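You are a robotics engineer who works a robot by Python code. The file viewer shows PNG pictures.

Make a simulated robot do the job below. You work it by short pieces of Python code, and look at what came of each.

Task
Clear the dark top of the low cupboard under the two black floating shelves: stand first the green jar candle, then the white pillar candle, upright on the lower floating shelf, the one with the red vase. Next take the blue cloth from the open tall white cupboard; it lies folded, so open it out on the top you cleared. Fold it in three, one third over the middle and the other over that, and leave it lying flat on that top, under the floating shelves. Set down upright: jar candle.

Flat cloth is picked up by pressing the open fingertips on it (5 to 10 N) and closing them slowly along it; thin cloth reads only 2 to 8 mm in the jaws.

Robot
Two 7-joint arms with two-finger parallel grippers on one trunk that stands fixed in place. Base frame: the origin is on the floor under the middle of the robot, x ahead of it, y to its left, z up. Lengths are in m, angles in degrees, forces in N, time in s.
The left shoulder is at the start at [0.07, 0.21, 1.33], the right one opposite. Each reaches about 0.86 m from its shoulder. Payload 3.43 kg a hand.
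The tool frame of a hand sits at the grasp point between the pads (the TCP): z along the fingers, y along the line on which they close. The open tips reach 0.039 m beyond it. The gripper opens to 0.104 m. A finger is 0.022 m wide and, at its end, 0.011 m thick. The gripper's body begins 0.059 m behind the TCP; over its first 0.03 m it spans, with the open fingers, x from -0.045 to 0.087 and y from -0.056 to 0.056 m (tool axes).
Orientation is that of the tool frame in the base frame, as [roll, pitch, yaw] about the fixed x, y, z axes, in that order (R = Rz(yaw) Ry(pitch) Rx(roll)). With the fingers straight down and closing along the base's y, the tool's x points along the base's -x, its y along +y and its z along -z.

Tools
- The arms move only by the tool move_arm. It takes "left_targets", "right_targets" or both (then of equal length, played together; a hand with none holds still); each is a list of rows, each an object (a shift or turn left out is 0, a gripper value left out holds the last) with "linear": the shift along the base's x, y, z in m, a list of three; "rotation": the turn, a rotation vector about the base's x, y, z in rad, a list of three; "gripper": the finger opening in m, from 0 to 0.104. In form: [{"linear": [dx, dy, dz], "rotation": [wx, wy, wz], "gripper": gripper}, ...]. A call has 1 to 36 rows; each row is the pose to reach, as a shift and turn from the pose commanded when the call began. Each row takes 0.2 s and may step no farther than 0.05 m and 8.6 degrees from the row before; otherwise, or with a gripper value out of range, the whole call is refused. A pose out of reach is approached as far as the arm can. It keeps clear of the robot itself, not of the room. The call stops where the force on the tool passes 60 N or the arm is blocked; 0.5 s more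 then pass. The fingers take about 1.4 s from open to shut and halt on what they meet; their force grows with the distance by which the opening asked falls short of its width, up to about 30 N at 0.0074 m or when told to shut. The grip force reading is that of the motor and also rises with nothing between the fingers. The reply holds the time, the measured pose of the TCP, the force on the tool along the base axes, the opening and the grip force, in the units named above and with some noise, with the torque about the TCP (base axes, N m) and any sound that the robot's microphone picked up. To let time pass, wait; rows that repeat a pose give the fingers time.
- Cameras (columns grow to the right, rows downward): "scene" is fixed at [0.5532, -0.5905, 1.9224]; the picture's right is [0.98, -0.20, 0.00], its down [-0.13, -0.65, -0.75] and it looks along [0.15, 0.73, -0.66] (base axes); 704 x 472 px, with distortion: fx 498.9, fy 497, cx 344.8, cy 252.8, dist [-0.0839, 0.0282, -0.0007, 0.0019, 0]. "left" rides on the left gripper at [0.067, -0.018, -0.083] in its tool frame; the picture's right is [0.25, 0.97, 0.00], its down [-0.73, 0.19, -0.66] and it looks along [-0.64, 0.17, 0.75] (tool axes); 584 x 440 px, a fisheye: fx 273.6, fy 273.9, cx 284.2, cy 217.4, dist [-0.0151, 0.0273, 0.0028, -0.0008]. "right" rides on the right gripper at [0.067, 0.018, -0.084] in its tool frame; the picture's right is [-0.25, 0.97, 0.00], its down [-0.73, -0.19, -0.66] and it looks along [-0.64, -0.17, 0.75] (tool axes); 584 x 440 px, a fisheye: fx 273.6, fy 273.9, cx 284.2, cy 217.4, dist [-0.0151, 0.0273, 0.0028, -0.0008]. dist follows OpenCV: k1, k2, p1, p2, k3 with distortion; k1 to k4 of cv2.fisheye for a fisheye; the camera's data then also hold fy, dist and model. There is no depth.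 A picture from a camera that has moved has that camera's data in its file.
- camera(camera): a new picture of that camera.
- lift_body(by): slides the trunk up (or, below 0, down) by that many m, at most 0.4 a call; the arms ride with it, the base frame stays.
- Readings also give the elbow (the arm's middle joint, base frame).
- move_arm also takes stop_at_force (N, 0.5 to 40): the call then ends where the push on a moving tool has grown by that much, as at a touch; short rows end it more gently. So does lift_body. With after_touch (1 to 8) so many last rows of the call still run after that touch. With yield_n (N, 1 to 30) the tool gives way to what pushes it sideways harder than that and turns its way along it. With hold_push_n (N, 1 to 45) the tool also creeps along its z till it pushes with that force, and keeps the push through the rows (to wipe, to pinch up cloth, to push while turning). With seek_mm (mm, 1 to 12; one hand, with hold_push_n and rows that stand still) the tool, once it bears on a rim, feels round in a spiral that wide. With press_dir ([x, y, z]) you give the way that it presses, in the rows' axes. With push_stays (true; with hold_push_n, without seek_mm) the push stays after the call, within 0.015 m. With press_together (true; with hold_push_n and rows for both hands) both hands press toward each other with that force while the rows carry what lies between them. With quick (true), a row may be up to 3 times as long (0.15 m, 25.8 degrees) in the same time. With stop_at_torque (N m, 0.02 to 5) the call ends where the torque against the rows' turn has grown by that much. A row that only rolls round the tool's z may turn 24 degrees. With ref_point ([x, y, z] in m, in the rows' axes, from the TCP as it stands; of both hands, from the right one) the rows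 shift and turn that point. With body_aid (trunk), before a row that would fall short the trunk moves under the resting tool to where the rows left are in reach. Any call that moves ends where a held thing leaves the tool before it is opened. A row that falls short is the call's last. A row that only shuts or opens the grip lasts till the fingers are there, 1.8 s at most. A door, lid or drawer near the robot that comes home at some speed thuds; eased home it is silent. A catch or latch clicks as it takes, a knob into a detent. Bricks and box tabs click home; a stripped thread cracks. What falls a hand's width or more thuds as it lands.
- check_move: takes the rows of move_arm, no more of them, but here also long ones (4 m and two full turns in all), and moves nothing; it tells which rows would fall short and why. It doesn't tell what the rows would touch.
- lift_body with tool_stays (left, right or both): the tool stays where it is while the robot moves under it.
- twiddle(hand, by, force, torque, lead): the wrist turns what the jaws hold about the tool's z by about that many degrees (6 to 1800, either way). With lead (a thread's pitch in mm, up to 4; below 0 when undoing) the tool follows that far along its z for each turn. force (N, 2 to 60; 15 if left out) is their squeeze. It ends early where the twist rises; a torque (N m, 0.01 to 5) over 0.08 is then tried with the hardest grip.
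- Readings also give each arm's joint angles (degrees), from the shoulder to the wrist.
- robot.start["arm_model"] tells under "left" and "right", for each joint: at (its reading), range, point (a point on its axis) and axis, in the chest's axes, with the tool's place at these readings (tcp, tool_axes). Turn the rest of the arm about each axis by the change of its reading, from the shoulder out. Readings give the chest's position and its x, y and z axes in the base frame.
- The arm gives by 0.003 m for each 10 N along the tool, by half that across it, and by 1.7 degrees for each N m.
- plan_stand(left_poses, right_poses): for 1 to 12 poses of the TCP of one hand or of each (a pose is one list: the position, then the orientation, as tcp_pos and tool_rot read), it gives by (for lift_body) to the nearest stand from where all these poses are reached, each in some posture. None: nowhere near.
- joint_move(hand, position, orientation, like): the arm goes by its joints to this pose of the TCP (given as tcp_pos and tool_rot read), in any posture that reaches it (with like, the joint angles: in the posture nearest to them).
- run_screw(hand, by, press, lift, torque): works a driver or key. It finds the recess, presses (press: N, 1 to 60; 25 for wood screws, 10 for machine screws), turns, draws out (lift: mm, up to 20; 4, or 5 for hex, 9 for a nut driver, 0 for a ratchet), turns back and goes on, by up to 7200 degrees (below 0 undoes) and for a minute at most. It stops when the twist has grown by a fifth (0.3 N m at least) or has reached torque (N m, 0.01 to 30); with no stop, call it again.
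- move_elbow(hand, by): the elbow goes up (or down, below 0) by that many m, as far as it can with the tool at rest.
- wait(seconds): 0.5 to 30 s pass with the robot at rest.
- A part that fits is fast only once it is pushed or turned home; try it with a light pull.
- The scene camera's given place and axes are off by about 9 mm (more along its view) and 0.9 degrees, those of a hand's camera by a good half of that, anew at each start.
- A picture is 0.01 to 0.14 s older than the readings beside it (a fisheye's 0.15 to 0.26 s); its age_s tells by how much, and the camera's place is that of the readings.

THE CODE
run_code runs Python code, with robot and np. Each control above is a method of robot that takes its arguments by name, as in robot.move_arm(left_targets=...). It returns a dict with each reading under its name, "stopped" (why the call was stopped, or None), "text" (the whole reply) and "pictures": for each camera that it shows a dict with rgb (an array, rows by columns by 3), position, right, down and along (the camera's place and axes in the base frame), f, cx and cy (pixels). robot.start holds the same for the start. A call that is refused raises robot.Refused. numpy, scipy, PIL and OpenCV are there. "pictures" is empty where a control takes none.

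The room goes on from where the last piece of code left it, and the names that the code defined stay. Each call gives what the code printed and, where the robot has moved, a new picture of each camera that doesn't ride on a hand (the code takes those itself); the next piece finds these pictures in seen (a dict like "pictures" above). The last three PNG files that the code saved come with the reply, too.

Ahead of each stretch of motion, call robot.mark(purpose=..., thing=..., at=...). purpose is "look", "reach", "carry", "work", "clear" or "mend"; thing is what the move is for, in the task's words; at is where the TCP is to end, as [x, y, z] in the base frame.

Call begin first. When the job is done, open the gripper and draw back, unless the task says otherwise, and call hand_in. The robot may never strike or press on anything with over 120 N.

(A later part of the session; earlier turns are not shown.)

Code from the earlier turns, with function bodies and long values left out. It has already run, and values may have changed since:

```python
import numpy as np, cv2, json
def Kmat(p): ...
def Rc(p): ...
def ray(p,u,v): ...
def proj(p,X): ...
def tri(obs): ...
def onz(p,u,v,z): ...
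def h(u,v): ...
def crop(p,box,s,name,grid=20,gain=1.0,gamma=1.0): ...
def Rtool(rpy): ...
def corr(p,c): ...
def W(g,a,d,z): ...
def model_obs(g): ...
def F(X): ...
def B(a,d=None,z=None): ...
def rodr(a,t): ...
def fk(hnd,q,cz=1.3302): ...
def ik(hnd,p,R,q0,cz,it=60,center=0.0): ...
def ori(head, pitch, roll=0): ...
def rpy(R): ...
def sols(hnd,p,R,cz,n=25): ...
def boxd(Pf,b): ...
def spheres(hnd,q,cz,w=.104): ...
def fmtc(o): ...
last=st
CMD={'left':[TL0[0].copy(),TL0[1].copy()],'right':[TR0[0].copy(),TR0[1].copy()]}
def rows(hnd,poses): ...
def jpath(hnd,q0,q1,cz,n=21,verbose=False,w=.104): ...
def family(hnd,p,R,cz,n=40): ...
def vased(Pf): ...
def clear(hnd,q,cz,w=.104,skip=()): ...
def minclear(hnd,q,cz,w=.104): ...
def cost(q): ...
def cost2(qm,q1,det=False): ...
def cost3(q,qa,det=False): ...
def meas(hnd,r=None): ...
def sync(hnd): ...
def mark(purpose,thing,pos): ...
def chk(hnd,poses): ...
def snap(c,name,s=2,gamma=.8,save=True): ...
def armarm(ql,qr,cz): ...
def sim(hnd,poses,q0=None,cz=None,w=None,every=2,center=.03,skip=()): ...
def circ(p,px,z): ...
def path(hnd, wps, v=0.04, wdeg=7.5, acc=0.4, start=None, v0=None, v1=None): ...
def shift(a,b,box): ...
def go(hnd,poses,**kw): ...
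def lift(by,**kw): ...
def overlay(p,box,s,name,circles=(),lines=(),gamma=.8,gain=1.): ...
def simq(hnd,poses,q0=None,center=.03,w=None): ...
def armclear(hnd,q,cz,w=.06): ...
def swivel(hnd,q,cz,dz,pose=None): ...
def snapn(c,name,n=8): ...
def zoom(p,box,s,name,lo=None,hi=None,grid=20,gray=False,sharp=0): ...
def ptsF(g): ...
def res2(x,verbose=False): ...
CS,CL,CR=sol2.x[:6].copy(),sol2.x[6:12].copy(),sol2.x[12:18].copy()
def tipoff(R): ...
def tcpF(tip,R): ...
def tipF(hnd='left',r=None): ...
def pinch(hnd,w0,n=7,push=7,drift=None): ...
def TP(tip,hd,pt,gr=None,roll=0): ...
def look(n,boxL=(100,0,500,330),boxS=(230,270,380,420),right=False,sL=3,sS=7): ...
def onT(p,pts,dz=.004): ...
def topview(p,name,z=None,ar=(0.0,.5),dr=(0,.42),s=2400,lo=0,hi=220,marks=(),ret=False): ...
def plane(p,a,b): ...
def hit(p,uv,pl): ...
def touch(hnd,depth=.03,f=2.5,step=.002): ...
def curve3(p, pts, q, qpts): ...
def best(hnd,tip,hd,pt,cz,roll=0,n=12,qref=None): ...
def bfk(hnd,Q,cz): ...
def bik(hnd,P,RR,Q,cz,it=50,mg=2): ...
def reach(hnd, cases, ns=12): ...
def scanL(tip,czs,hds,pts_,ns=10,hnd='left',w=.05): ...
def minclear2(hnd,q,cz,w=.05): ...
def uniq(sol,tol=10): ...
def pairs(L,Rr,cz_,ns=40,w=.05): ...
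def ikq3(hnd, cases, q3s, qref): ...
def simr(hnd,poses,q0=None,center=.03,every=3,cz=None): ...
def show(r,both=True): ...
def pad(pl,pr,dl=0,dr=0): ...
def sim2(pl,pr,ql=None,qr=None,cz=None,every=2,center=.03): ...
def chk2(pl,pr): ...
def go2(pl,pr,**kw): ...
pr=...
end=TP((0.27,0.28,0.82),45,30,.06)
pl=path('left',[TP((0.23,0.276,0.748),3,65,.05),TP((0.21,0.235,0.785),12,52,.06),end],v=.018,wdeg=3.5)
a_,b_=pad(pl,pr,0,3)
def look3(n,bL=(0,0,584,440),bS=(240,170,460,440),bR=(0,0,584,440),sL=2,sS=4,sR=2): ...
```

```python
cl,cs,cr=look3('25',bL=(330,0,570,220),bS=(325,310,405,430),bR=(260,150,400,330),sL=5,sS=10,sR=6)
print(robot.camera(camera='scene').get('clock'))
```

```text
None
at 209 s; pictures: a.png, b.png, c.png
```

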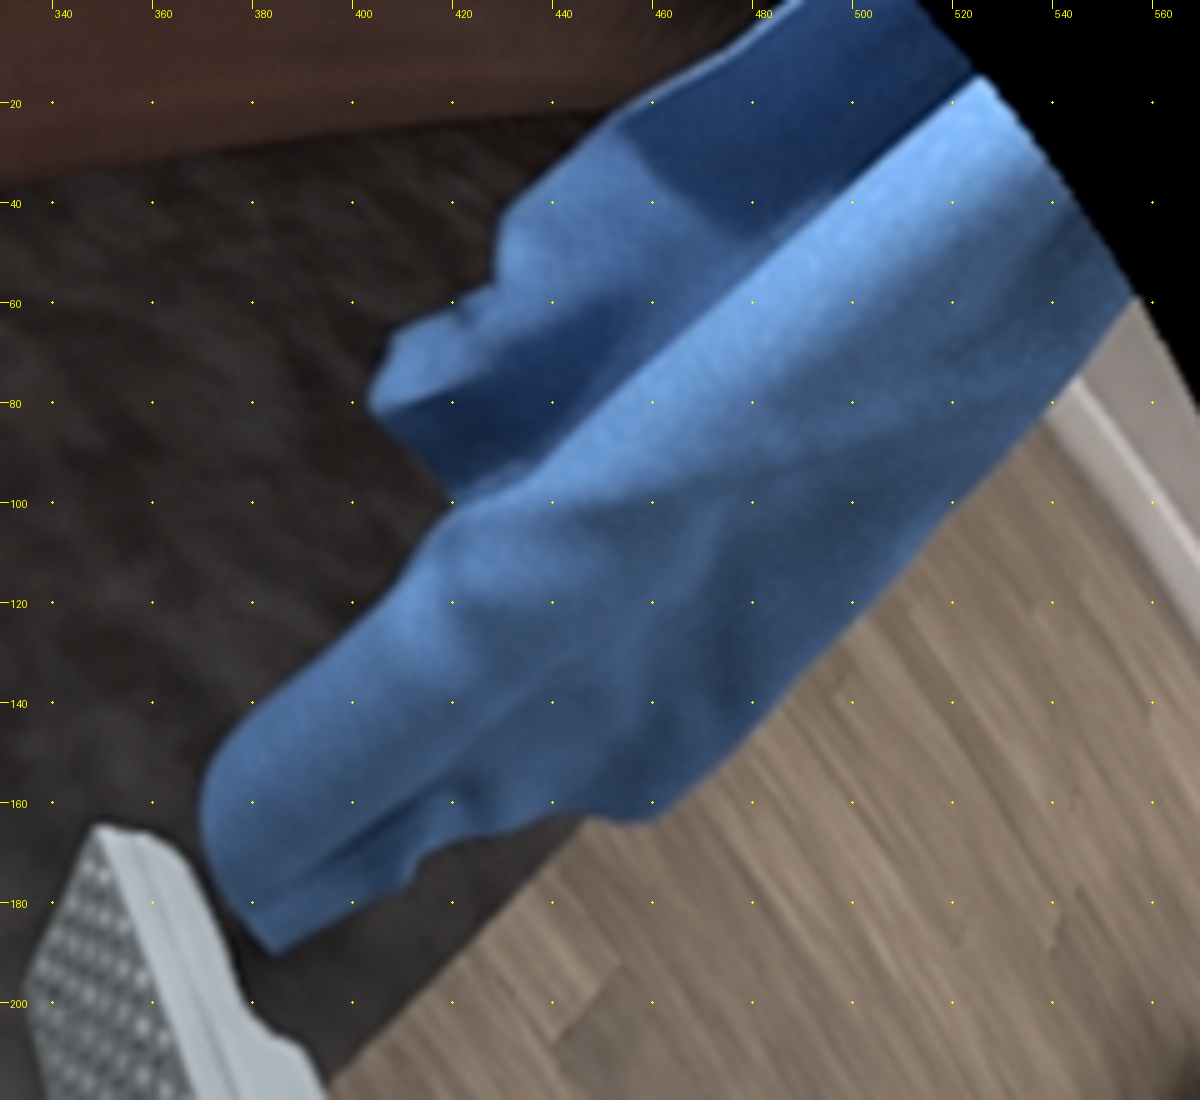

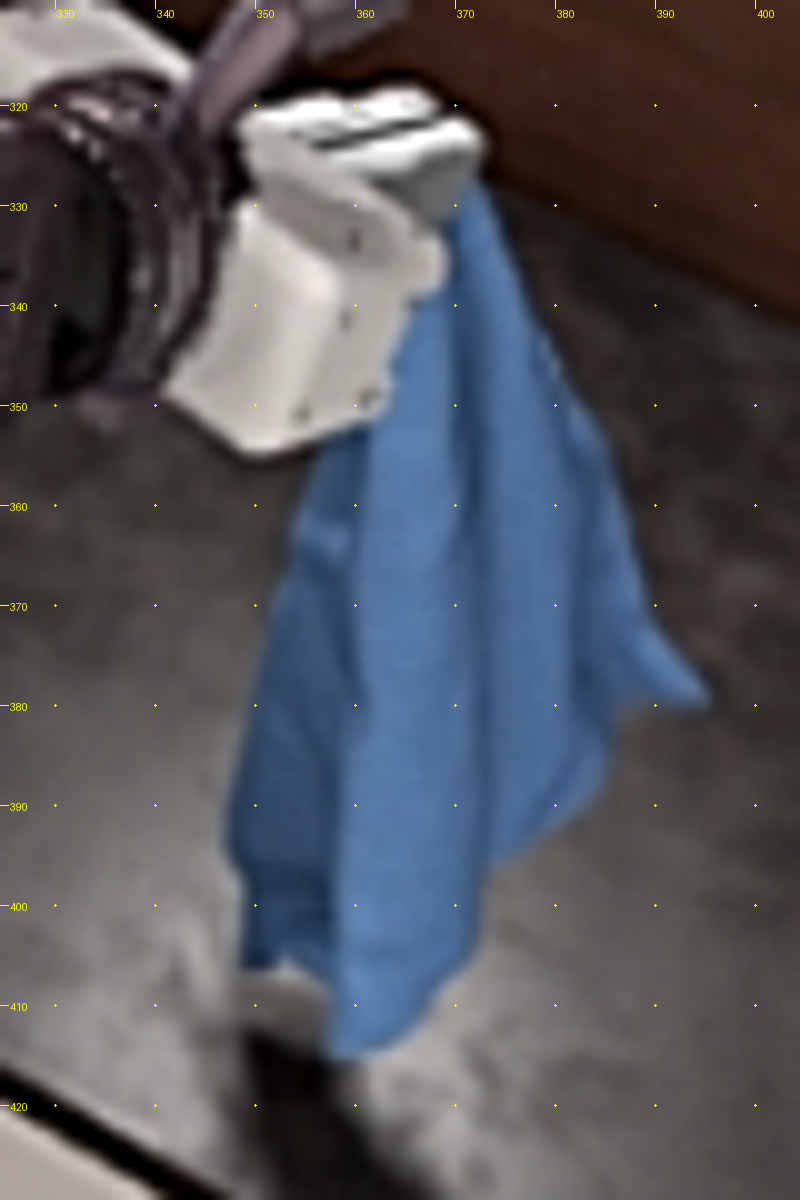

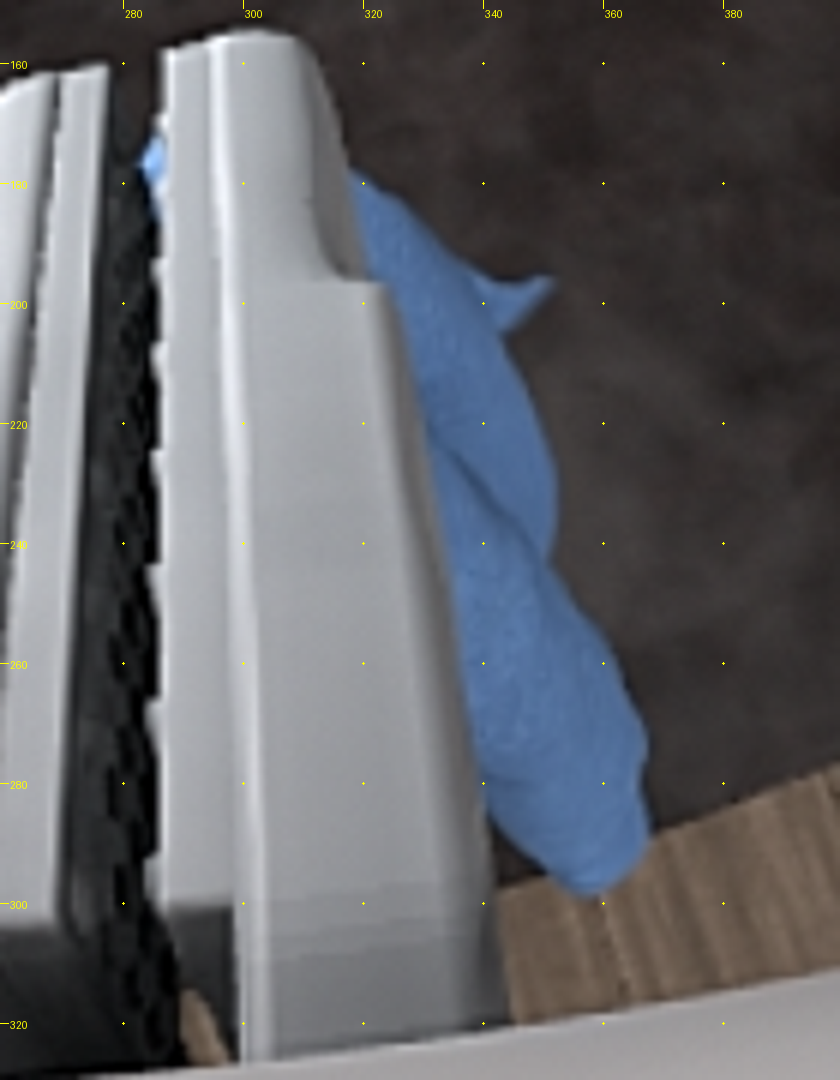

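```python
X,res=tri([(cs,395.5,380),(cr,352,196)]); print('far tip',F(X),res,'in left',proj(cl,X))
def epi(p,uv,q,zs):
    return [(z,F(onz(p,*uv,z))[:2].round(3),proj(q,onz(p,*uv,z))[0].round(0)) for z in zs]
for nm,uv in [('bottom',(385,190)),('b2',(370,160)),('near',(459,164)),('flap',(403,80)),('k',(430,43)),('j',(420,100))]:
    print(nm)
    for e in epi(cl,uv,cs,[.63,.66,.69,.72,.75,.78,.81,.84]): print('   ',e, proj(cr,B(*e[1],e[0]))[0].round(0))
```

```text
far tip [0.5628 0.2394 0.7737] [array([ 0.1, -0.1]), array([-0.1,  0.3])] in left [[426.1775  74.1564]]
bottom
    (0.63, array([0.488, 0.325]), array([355., 418.])) [328. 279.]
    (0.66, array([0.462, 0.324]), array([347., 407.])) [313. 282.]
    (0.69, array([0.435, 0.323]), array([340., 397.])) [295. 286.]
    (0.72, array([0.409, 0.322]), array([332., 386.])) [276. 290.]
    (0.75, array([0.382, 0.321]), array([324., 376.])) [253. 294.]
    (0.78, array([0.356, 0.319]), array([316., 365.])) [229. 298.]
    (0.81, array([0.33 , 0.318]), array([309., 354.])) [203. 302.]
    (0.84, array([0.303, 0.317]), array([300., 342.])) [174. 306.]
b2
    (0.63, array([0.503, 0.274]), array([368., 407.])) [327. 250.]
    (0.66, array([0.475, 0.278]), array([360., 398.])) [312. 255.]
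    (0.69, array([0.447, 0.281]), array([351., 389.])) [294. 260.]
    (0.72, array([0.419, 0.285]), array([342., 379.])) [275. 266.]
    (0.75, array([0.392, 0.289]), array([333., 369.])) [254. 272.]
    (0.78, array([0.364, 0.292]), array([324., 359.])) [229. 278.]
    (0.81, array([0.336, 0.296]), array([315., 349.])) [203. 285.]
    (0.84, array([0.308, 0.3  ]), array([306., 339.])) [174. 292.]
near
    (0.63, array([0.699, 0.383]), array([411., 473.])) [442. 267.]
    (0.66, array([0.653, 0.377]), array([397., 456.])) [425. 272.]
    (0.69, array([0.607, 0.37 ]), array([384., 440.])) [404. 277.]
    (0.72, array([0.561, 0.364]), array([371., 424.])) [379. 283.]
    (0.75, array([0.514, 0.357]), array([358., 408.])) [348. 290.]
    (0.78, array([0.468, 0.35 ]), array([344., 392.])) [313. 296.]
    (0.81, array([0.422, 0.344]), array([331., 375.])) [273. 303.]
    (0.84, array([0.376, 0.337]), array([318., 359.])) [228. 308.]
flap
    (0.63, array([0.746, 0.171]), array([459., 421.])) [418. 161.]
    (0.66, array([0.695, 0.184]), array([443., 410.])) [403. 168.]
    (0.69, array([0.644, 0.198]), array([426., 400.])) [384. 176.]
    (0.72, array([0.594, 0.211]), array([409., 389.])) [362. 186.]
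    (0.75, array([0.543, 0.224]), array([391., 378.])) [336. 197.]
    (0.78, array([0.493, 0.238]), array([374., 367.])) [304. 211.]
    (0.81, array([0.442, 0.251]), array([356., 355.])) [266. 228.]
    (0.84, array([0.392, 0.264]), array([338., 344.])) [224. 246.]
k
    (0.63, array([1.034, 0.09 ]), array([567., 448.])) [494. 101.]
    (0.66, array([0.956, 0.111]), array([540., 435.])) [482. 107.]
    (0.69, array([0.879, 0.131]), array([513., 421.])) [467. 114.]
    (0.72, array([0.801, 0.152]), array([486., 408.])) [447. 122.]
    (0.75, array([0.724, 0.173]), array([459., 395.])) [423. 134.]
    (0.78, array([0.646, 0.194]), array([431., 381.])) [391. 149.]
    (0.81, array([0.568, 0.215]), array([403., 367.])) [349. 169.]
    (0.84, array([0.491, 0.236]), array([375., 353.])) [295. 196.]
j
    (0.63, array([0.74 , 0.229]), array([449., 435.])) [429. 187.]
    (0.66, array([0.69 , 0.237]), array([433., 423.])) [412. 193.]
    (0.69, array([0.64 , 0.245]), array([417., 411.])) [393. 201.]
    (0.72, array([0.59 , 0.253]), array([400., 399.])) [370. 210.]
    (0.75, array([0.54 , 0.261]), array([384., 387.])) [343. 220.]
    (0.78, array([0.49 , 0.269]), array([367., 374.])) [309. 233.]
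    (0.81, array([0.44 , 0.276]), array([350., 361.])) [270. 246.]
    (0.84, array([0.39 , 0.284]), array([333., 348.])) [227. 262.]
at 209 s; pictures: none, as the robot has not moved
```

```python
CMD['left'][0]=meas('left')[0]; CMD['right'][0]=meas('right')[0]
pr=path('right',[TP((0.525,0.275,0.985),10,30),TP((0.46,0.275,0.885),4,32),TP((0.31,0.305,0.735),-12,32),TP((0.17,0.335,0.66),-22,32)],v=.028,wdeg=6,acc=.3)
print(len(pr))
for mid,end,dl in [(TP((0.22,0.17,0.83),15,40,.05),TP((0.30,0.17,0.76),22,48,.04),0),(TP((0.20,0.15,0.85),5,40,.05),TP((0.31,0.18,0.75),20,52,.04),0)]:
    p1=path('left',[mid],v=.02,wdeg=4.5); p2=path('left',[end],v=.025,wdeg=4.5,start=[p1[-1][0],p1[-1][1]])
    p2=[(p,R,.04) for p,R,g in p2]
    pl=p1+[p1[-1]]*max(0,len(pr)-len(p1)-len(p2)+2)+p2
    a_,b_=pad(pl,pr); sim2(a_,b_,every=2)
```

```text
22
0 L [0.266 0.272 0.821] [ 107.   65. -115.  118.  -33.  -42.  -54.] e0 c26 R [0.508 0.289 1.004] [107.  -9. -88.  32. -46.   1. -79.] e0 c109 arms 212
2 L [0.253 0.244 0.824] [ 105.   62. -109.  113.  -46.  -43.  -44.] e0 c20 R [0.523 0.275 0.974] [104. -11. -91.  26. -40.   5. -82.] e0 c98 arms 203
4 L [0.24  0.213 0.826] [ 104.   59. -104.  106.  -57.  -42.  -35.] e0 c9 R [0.494 0.275 0.927] [ 99.  -7. -89.  38. -39.  -3. -82.] e0 c105 arms 153
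6 L [0.227 0.184 0.829] [ 103.   55. -101.   97.  -65.  -40.  -29.] e0 c5 R [0.459 0.275 0.884] [ 95.  -6. -89.  45. -37.  -7. -82.] e0 c125 arms 112
8 L [0.22 0.17 0.83] [102.  53. -99.  92. -69. -39. -28.] e0 c-0 R [0.423 0.278 0.841] [ 90.  -5. -89.  52. -33. -10. -84.] e0 c156 arms 91
10 L [0.22 0.17 0.83] [101.  53. -98.  92. -69. -39. -28.] e0 c-0 R [0.385 0.287 0.8  ] [ 85.  -4. -90.  57. -30. -12. -87.] e0 c192 arms 89
12 L [0.22 0.17 0.83] [100.  53. -96.  92. -70. -40. -28.] e0 c-1 R [0.345 0.297 0.763] [ 81.  -4. -91.  61. -27. -14. -90.] e0 c179 arms 105
14 L [0.22 0.17 0.83] [ 99.  53. -95.  92. -70. -40. -29.] e0 c-1 R [0.301 0.307 0.729] [ 77.  -5. -92.  64. -24. -16. -94.] e0 c146 arms 93
16 L [0.22 0.17 0.83] [ 99.  53. -94.  92. -71. -40. -29.] e0 c-1 R [0.255 0.317 0.7  ] [ 73.  -7. -94.  65. -21. -17. -97.] e0 c118 arms 84
18 L [0.239 0.17  0.814] [ 97.  51. -94.  88. -68. -39. -33.] e0 c-2 R [0.206 0.327 0.675] [  70.  -10.  -95.   66.  -19.  -18. -100.] e0 c95 arms 70
20 L [0.27  0.17  0.786] [ 93.  47. -93.  81. -64. -35. -38.] e0 c4 R [0.176 0.334 0.662] [  67.  -12.  -96.   66.  -18.  -19. -102.] e0 c84 arms 70
22 L [0.295 0.17  0.764] [ 91.  43. -92.  74. -61. -33. -44.] e0 c9 R [0.17  0.335 0.66 ] [  66.  -12.  -95.   66.  -18.  -20. -103.] e0 c82 arms 74
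23 L [0.3  0.17 0.76] [ 90.  42. -91.  73. -61. -32. -45.] e0 c10 R [0.17  0.335 0.66 ] [  66.  -12.  -95.   66.  -18.  -20. -104.] e0 c82 arms 74
worst clrL clrR arms eL eR [-2. 82. 69.  0.  0.]
0 L [0.266 0.272 0.822] [ 107.   65. -115.  118.  -33.  -43.  -54.] e0 c27 R [0.508 0.289 1.004] [107.  -9. -88.  32. -46.   1. -79.] e0 c109 arms 212
2 L [0.254 0.249 0.827] [ 105.   63. -109.  115.  -45.  -44.  -44.] e0 c22 R [0.523 0.275 0.974] [104. -11. -91.  26. -40.   5. -82.] e0 c98 arms 201
4 L [0.24  0.223 0.833] [ 104.   60. -104.  110.  -57.  -44.  -35.] e0 c15 R [0.494 0.275 0.927] [ 99.  -7. -89.  38. -39.  -3. -82.] e0 c105 arms 152
6 L [0.227 0.198 0.839] [ 103.   57. -101.  103.  -66.  -43.  -27.] e0 c9 R [0.459 0.275 0.884] [ 95.  -6. -89.  45. -37.  -7. -82.] e0 c125 arms 111
8 L [0.213 0.173 0.844] [ 103.   53. -100.   95.  -73.  -41.  -22.] e0 c4 R [0.423 0.278 0.841] [ 90.  -5. -89.  52. -33. -10. -84.] e0 c156 arms 98
10 L [0.202 0.154 0.849] [104.  50. -99.  87. -77. -40. -20.] e0 c2 R [0.385 0.287 0.8  ] [ 85.  -4. -90.  57. -30. -12. -87.] e0 c192 arms 115
12 L [0.2  0.15 0.85] [104.  49. -99.  85. -77. -39. -20.] e0 c2 R [0.345 0.297 0.763] [ 81.  -4. -91.  61. -27. -14. -90.] e0 c179 arms 128
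14 L [0.2  0.15 0.85] [103.  49. -98.  85. -78. -39. -20.] e0 c2 R [0.301 0.307 0.729] [ 77.  -5. -92.  64. -24. -16. -94.] e0 c146 arms 114
16 L [0.207 0.152 0.843] [103.  48. -98.  84. -77. -39. -21.] e0 c3 R [0.255 0.317 0.7  ] [ 73.  -7. -94.  65. -21. -17. -97.] e0 c118 arms 99
18 L [0.24  0.161 0.814] [ 99.  46. -97.  80. -72. -36. -27.] e0 c7 R [0.206 0.327 0.675] [  70.  -10.  -95.   66.  -19.  -18. -100.] e0 c95 arms 79
20 L [0.276 0.17  0.781] [ 96.  42. -96.  75. -67. -32. -33.] e0 c11 R [0.176 0.334 0.662] [  67.  -12.  -96.   66.  -18.  -19. -102.] e0 c84 arms 79
22 L [0.304 0.178 0.755] [ 93.  38. -95.  69. -64. -28. -39.] e0 c17 R [0.17  0.335 0.66 ] [  66.  -12.  -95.   66.  -18.  -20. -103.] e0 c82 arms 75
23 L [0.31 0.18 0.75] [ 92.  38. -94.  67. -64. -28. -41.] e0 c19 R [0.17  0.335 0.66 ] [  66.  -12.  -95.   66.  -18.  -20. -104.] e0 c82 arms 74
worst clrL clrR arms eL eR [ 2. 82. 74.  0.  0.]
at 209 s; pictures: none, as the robot has not moved
```

```python
for wps in [[TP((0.27,0.19,0.81),22,42,.05),TP((0.31,0.17,0.76),20,50,.04)],[TP((0.275,0.17,0.81),18,42,.05),TP((0.31,0.16,0.76),20,48,.04)]]:
    pl=path('left',wps,v=.010,wdeg=2.6)
    a_,b_=pad(pl,pr); print(len(pl))
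    for ce in (0,.03): sim2(a_,b_,every=3 if ce==0 else 0,center=ce)
chk2(a_,b_)
```

```text
20
0 L [0.268 0.274 0.821] [ 109.   64. -119.  118.  -31.  -42.  -55.] e0 c27 R [0.508 0.289 1.004] [107.  -9. -88.  32. -46.   1. -79.] e0 c109 arms 211
3 L [0.266 0.247 0.819] [ 110.   60. -119.  112.  -38.  -40.  -46.] e0 c19 R [0.51  0.275 0.949] [101.  -9. -89.  32. -40.   1. -82.] e0 c100 arms 173
6 L [0.266 0.219 0.816] [ 110.   55. -118.  105.  -46.  -37.  -38.] e0 c12 R [0.459 0.275 0.884] [ 95.  -6. -89.  46. -36.  -7. -81.] e0 c125 arms 88
9 L [0.268 0.198 0.812] [ 110.   49. -118.   96.  -53.  -33.  -30.] e0 c11 R [0.405 0.282 0.82 ] [ 89.  -5. -92.  55. -31. -11. -84.] e0 c173 arms 33
12 L [0.277 0.182 0.803] [ 108.   44. -117.   86.  -56.  -27.  -28.] e0 c12 R [0.345 0.297 0.763] [ 83.  -4. -95.  62. -25. -13. -87.] e0 c179 arms 69
15 L [0.293 0.174 0.782] [ 105.   40. -117.   78.  -55.  -22.  -30.] e0 c13 R [0.278 0.312 0.714] [ 78.  -7. -98.  65. -20. -15. -91.] e0 c131 arms 44
18 L [0.308 0.17  0.762] [ 103.   36. -117.   71.  -54.  -19.  -31.] e0 c20 R [0.206 0.327 0.675] [  73.  -11. -101.   66.  -16.  -17.  -94.] e0 c95 arms 58
21 L [0.31 0.17 0.76] [ 102.   35. -117.   70.  -54.  -18.  -31.] e0 c22 R [0.17  0.335 0.66 ] [  71.  -13. -103.   66.  -14.  -18.  -95.] e0 c82 arms 81
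worst clrL clrR arms eL eR [10. 82. 33.  0.  0.]
worst clrL clrR arms eL eR [ 3. 82. 33.  0.  0.]
21
0 L [0.268 0.274 0.821] [ 109.   64. -119.  118.  -30.  -42.  -55.] e0 c27 R [0.508 0.289 1.004] [107.  -9. -88.  32. -46.   1. -79.] e0 c109 arms 211
3 L [0.267 0.246 0.819] [ 110.   61. -119.  112.  -36.  -40.  -49.] e0 c18 R [0.51  0.275 0.949] [101.  -9. -89.  32. -40.   1. -82.] e0 c100 arms 173
6 L [0.267 0.216 0.817] [ 110.   56. -118.  105.  -43.  -37.  -41.] e0 c9 R [0.459 0.275 0.884] [ 95.  -6. -89.  46. -36.  -7. -81.] e0 c125 arms 88
9 L [0.27  0.189 0.814] [ 109.   51. -117.   96.  -50.  -34.  -34.] e0 c7 R [0.405 0.282 0.82 ] [ 89.  -5. -92.  55. -31. -11. -84.] e0 c173 arms 38
12 L [0.274 0.172 0.811] [ 108.   44. -117.   86.  -56.  -31.  -27.] e0 c12 R [0.345 0.297 0.763] [ 83.  -4. -95.  62. -25. -13. -87.] e0 c179 arms 73
15 L [0.289 0.162 0.793] [ 106.   40. -116.   78.  -55.  -25.  -30.] e0 c13 R [0.278 0.312 0.714] [ 78.  -7. -98.  65. -20. -15. -91.] e0 c131 arms 50
18 L [0.305 0.16  0.768] [ 102.   37. -117.   71.  -53.  -21.  -32.] e0 c17 R [0.206 0.327 0.675] [  73.  -11. -101.   66.  -16.  -17.  -94.] e0 c95 arms 61
21 L [0.31 0.16 0.76] [ 101.   36. -117.   69.  -52.  -20.  -33.] e0 c20 R [0.17  0.335 0.66 ] [  71.  -13. -103.   66.  -14.  -18.  -95.] e0 c82 arms 83
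worst clrL clrR arms eL eR [ 7. 82. 38.  0.  0.]
worst clrL clrR arms eL eR [ 0. 82. 38.  0.  0.]
every row is in reach
at 209 s; pictures: scene
```

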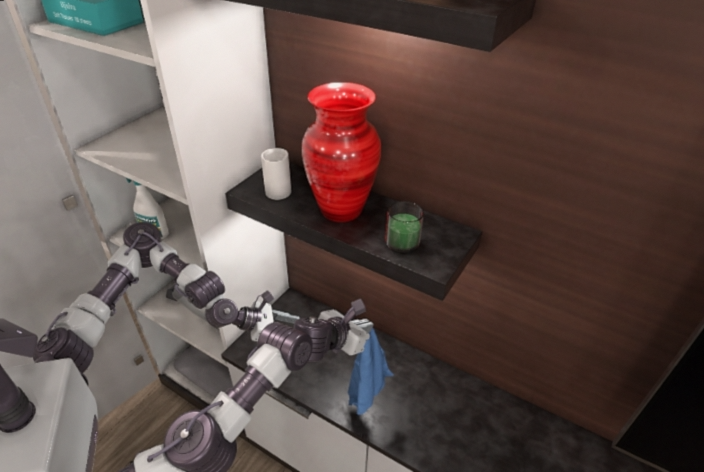

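```python
pl=path('left',[TP((0.273,0.195,0.81),20,43,.05),TP((0.31,0.17,0.76),20,50,.04)],v=.010,wdeg=2.6)
a_,b_=pad(pl,pr); sim2(a_,b_,every=0,center=0)
mark('work','blue cloth',F(b_[-1][0]))
r=go2(a_,b_)
cl,cs,cr=look3('26',bL=(120,0,584,400),bS=(230,280,420,440),bR=(180,0,584,330),sL=3,sS=6,sR=3)
```

```text
worst clrL clrR arms eL eR [13. 82. 29.  0.  0.]
t 214.5 stop: None chest z 1.0151
left F [0.3057 0.1879 0.7967] rpy [-179.9, -40.1, 24.8] f [-0.5, 0.7, 0.3] m [-0.02, 0.03, 0.01] w 0.0409 g 0.1 q [102.5, 36.0, -116.4, 72.2, -55.3, -20.1, -30.1] el [0.03 0.41 1.07]
right F [0.1764 0.3629 0.6904] rpy [-179.9, -58.2, 66.8] f [0.2, 0.7, 0.1] m [0.0, 0.0, -0.02] w 0.0023 g 5.6 q [71.1, -12.5, -103.5, 68.5, -13.6, -19.4, -94.8] el [0.4  0.75 0.9 ]
left tip [0.3114 0.1721 0.7598] cmd-meas [-1.4 -2.2  0.2]
right tip [0.1661 0.3376 0.6605] cmd-meas [ 3.8 -2.6 -0.4]
at 215 s; pictures: scene, a.png, b.png, c.png
```

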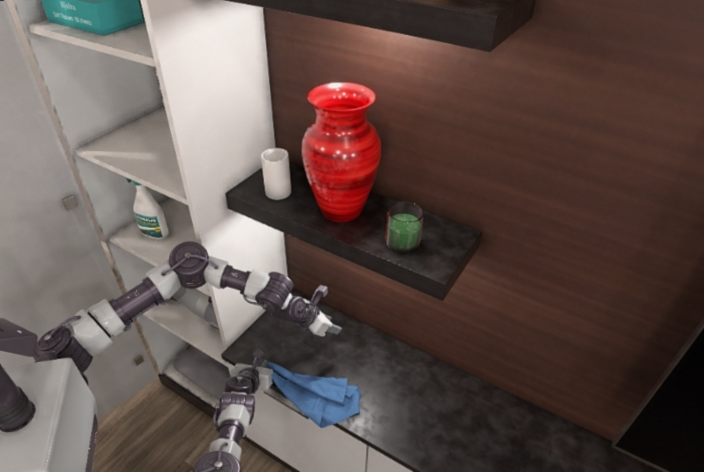

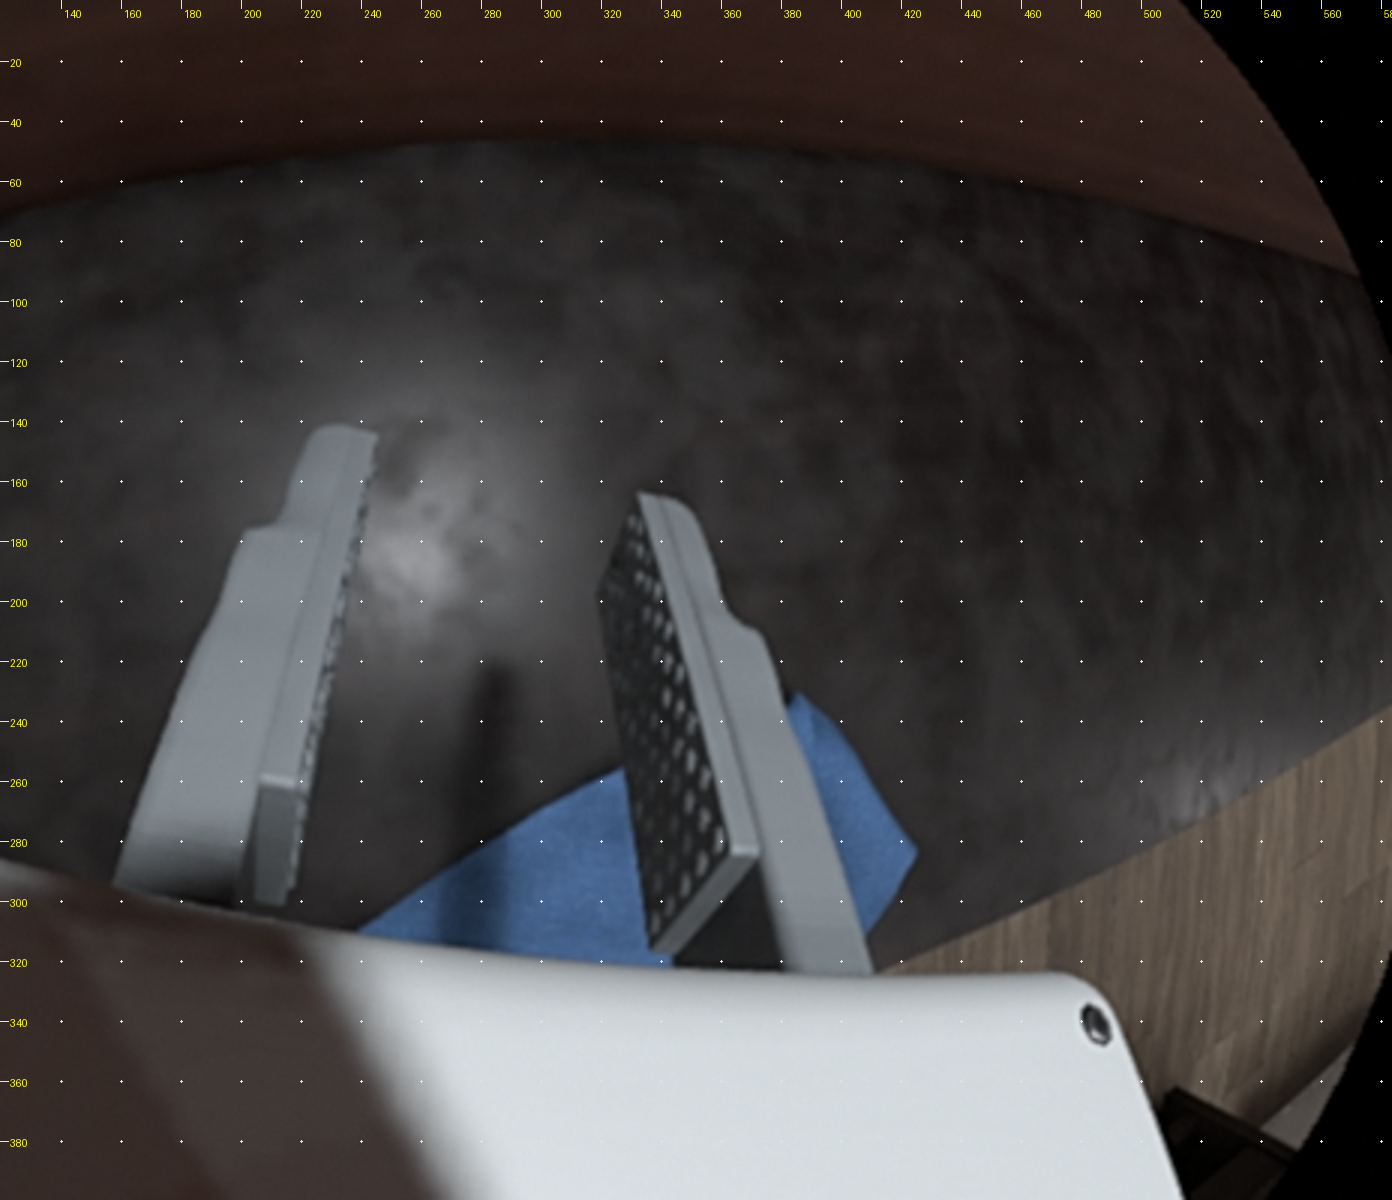

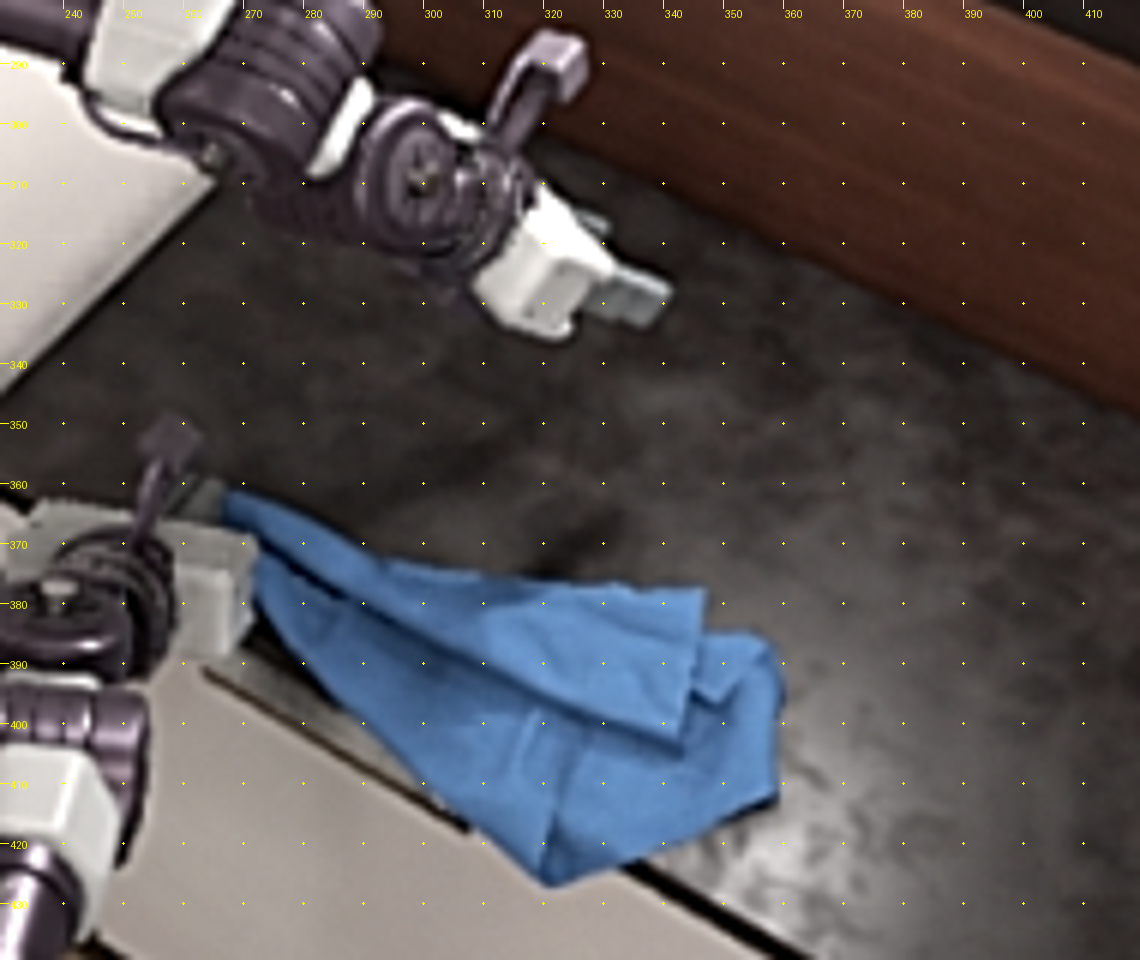

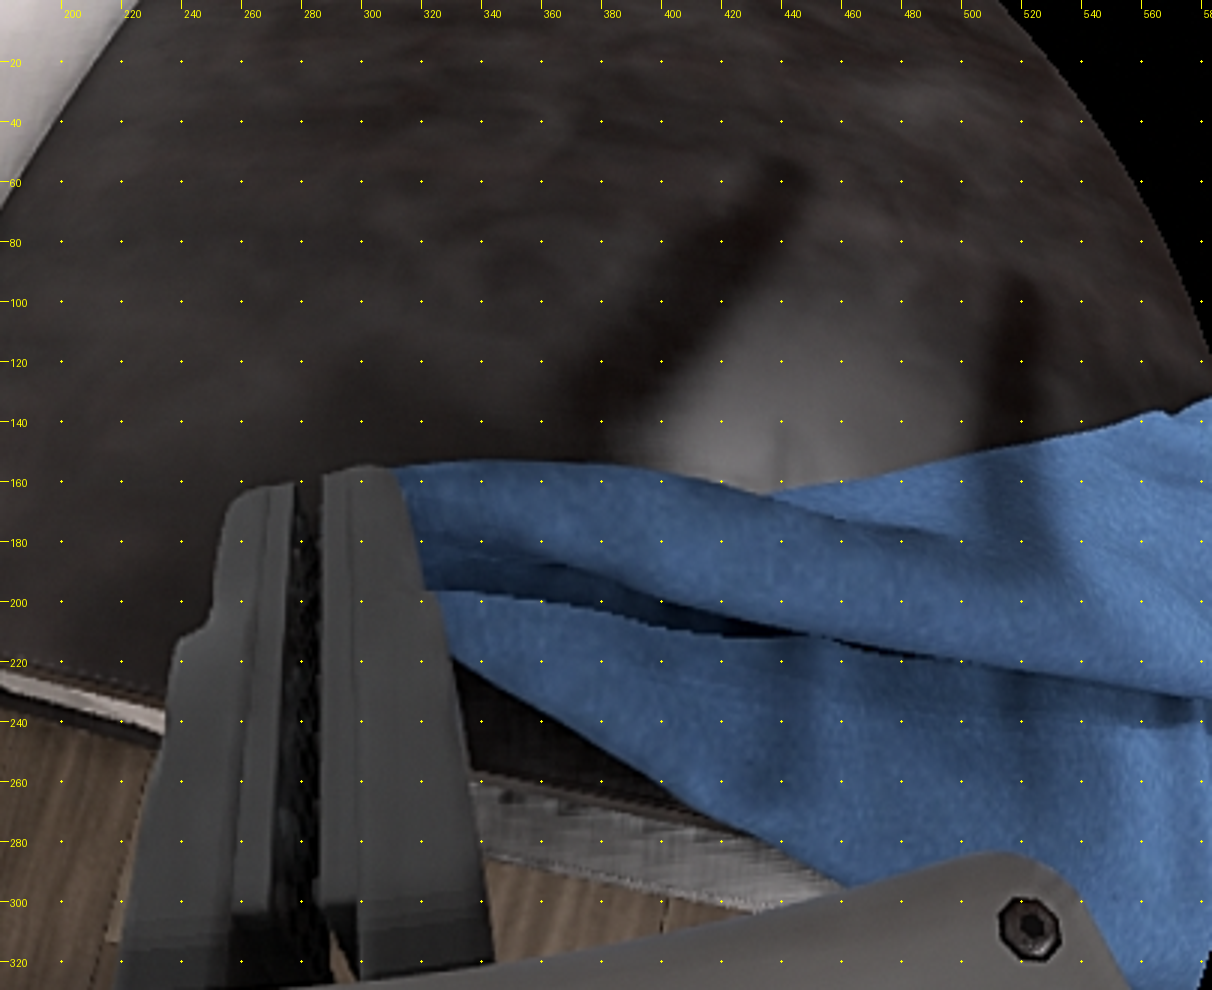

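```python
s=snapn('scene','sc27',10); cs=corr(s,CS)
topview(cs,'a.png',ar=(.15,.55),dr=(.16,.44),s=3200)
zoom(s,(300,365,370,430),16,'b.png',grid=10,sharp=1.2,lo=30,hi=210)
print(onT(cs,[(347,377.5),(346,385),(356,385),(343,404),(359,412),(321,427),(320,376),(292,372)]))
topview(cl,'c.png',ar=(.15,.55),dr=(.16,.44),s=3200)
print(onT(cl,[(385,230),(425,284),(327,255),(240,310)]))
```

```text
[[0.394 0.219]
 [0.406 0.243]
 [0.431 0.227]
 [0.434 0.304]
 [0.488 0.301]
 [0.423 0.401]
 [0.321 0.26 ]
 [0.24  0.295]]
[[0.444 0.233]
 [0.499 0.315]
 [0.37  0.247]
 [0.268 0.289]]
at 215 s; pictures: a.png, b.png, c.png
```

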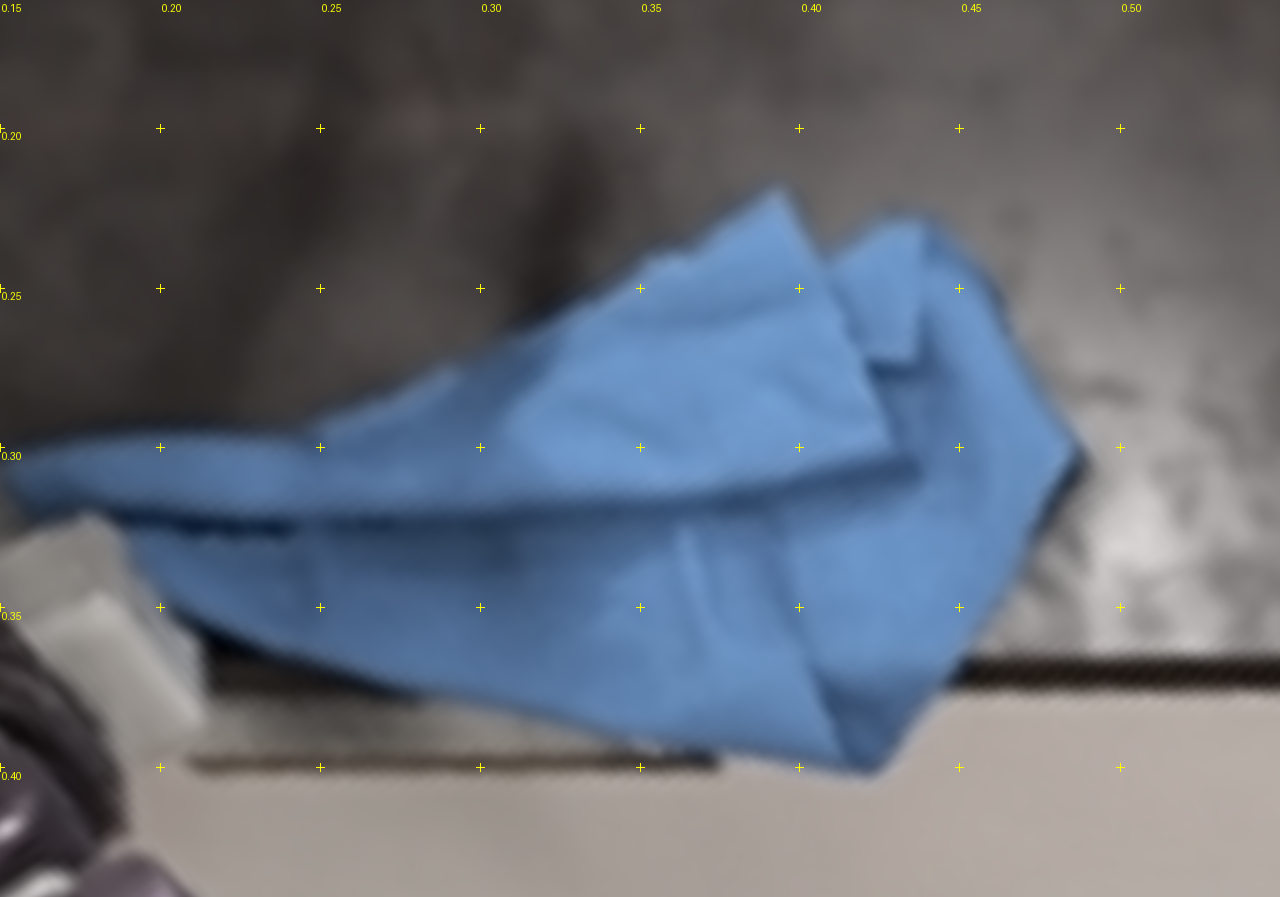

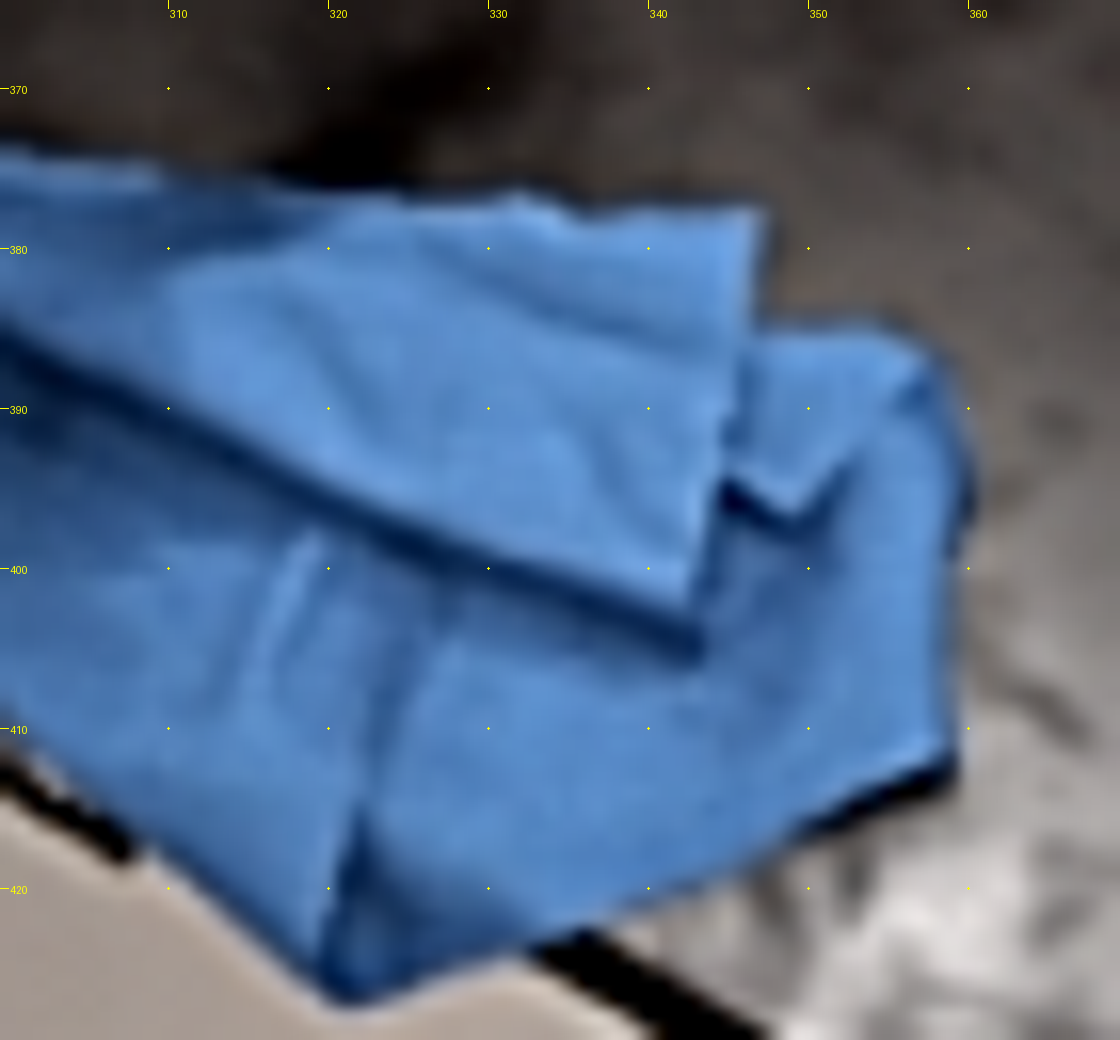

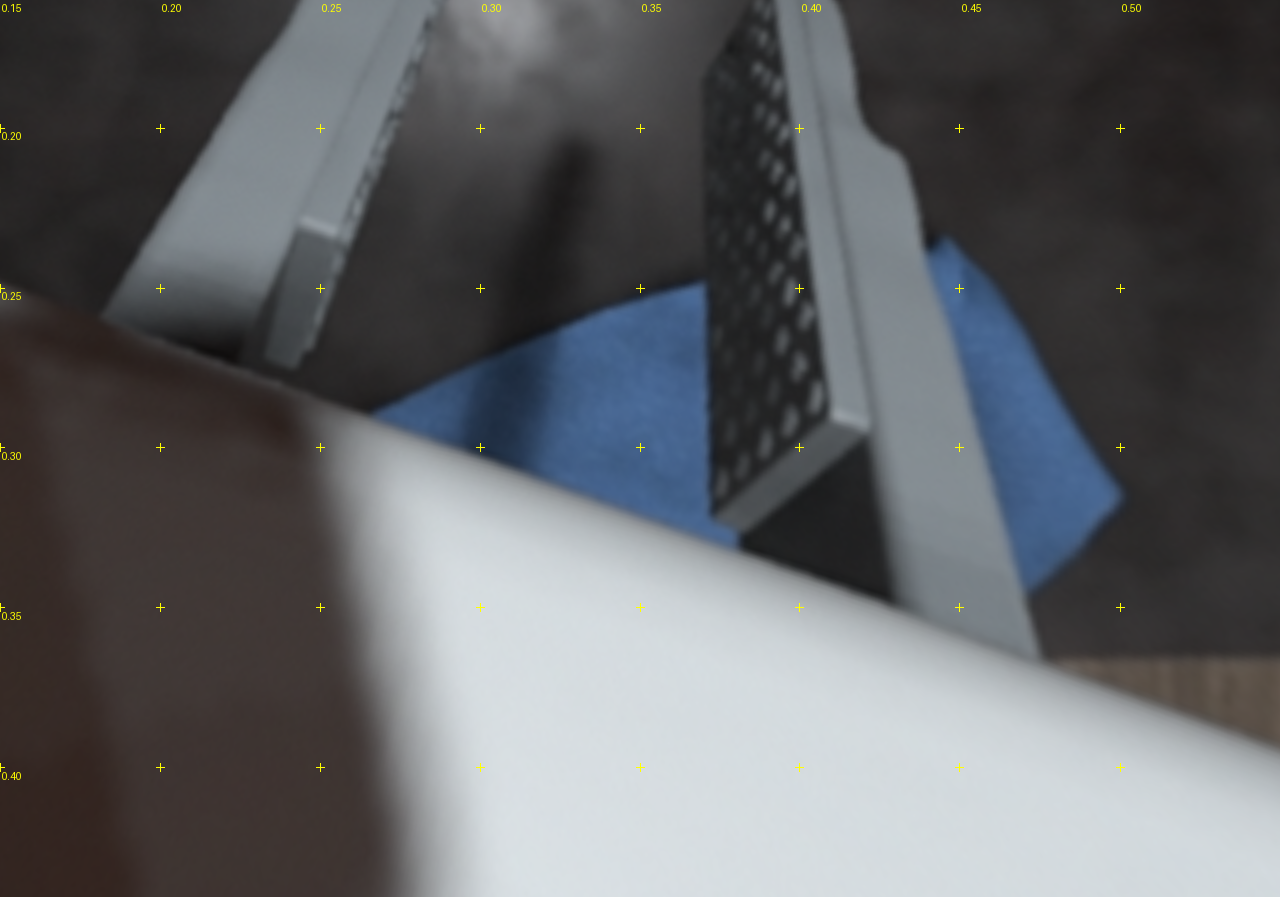

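```python
CMD['left'][0]=meas('left')[0]
ps=path('left',[TP((0.36,0.21,0.715),12,54,.045),TP((0.383,0.238,0.678),6,55,.045)],v=.025,wdeg=5)
simr('left',ps,center=0,every=2)
test=path('left',[TP((0.388,0.238,0.616),6,55,.045)],start=[ps[-1][0],ps[-1][1]]); chk('left',ps+test)
mark('reach','blue cloth',F(ps[-1][0]))
r=go('left',ps); print(tipF())
c=snapn('left','c28',5); zoom(c,(170,60,450,320),4,'a.png',lo=0,hi=200,sharp=.8); cl=corr(c,CL)
```

```text
0 [0.312 0.191 0.793] [ 101.   34. -116.   69.  -55.  -19.  -30.] e0 el [0.05 0.42 1.06] clr 28 arms:82
2 [0.339 0.209 0.772] [  98.   27. -115.   63.  -59.  -18.  -25.] e0 el [0.09 0.43 1.05] clr 60 arms:80
4 [0.363 0.23  0.745] [  95.   20. -114.   55.  -62.  -17.  -20.] e0 el [0.13 0.45 1.03] clr 100 arms:82
6 [0.379 0.248 0.721] [  91.   15. -114.   49.  -63.  -18.  -16.] e0 el [0.15 0.46 1.01] clr 132 arms:84
7 [0.382 0.251 0.716] [  91.   14. -114.   48.  -63.  -18.  -15.] e0 el [0.16 0.47 1.01] clr 127 arms:85
every row is in reach
t 216.5 stop: None chest z 1.0146
left F [0.3823 0.2512 0.7141] rpy [179.9, -35.0, 38.9] f [0.2, -0.3, 0.2] m [0.02, 0.03, -0.04] w 0.0456 g 0.1 q [91.7, 14.7, -115.2, 50.6, -63.5, -17.7, -12.9] el [0.16 0.47 1.01]
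right F [0.1765 0.363  0.6904] rpy [-180.0, -58.2, 66.8] f [0.2, -0.2, 0.4] m [-0.04, 0.0, -0.02] w 0.0023 g 5.0 q [71.2, -12.6, -103.5, 68.6, -13.7, -19.5, -94.7] el [0.4  0.75 0.9 ]
cmd-meas [-0.7232  0.0741  2.1563] [ 0.1  0.1 -0. ]
[0.3838 0.2379 0.6758]
at 217 s; pictures: scene, a.png
```

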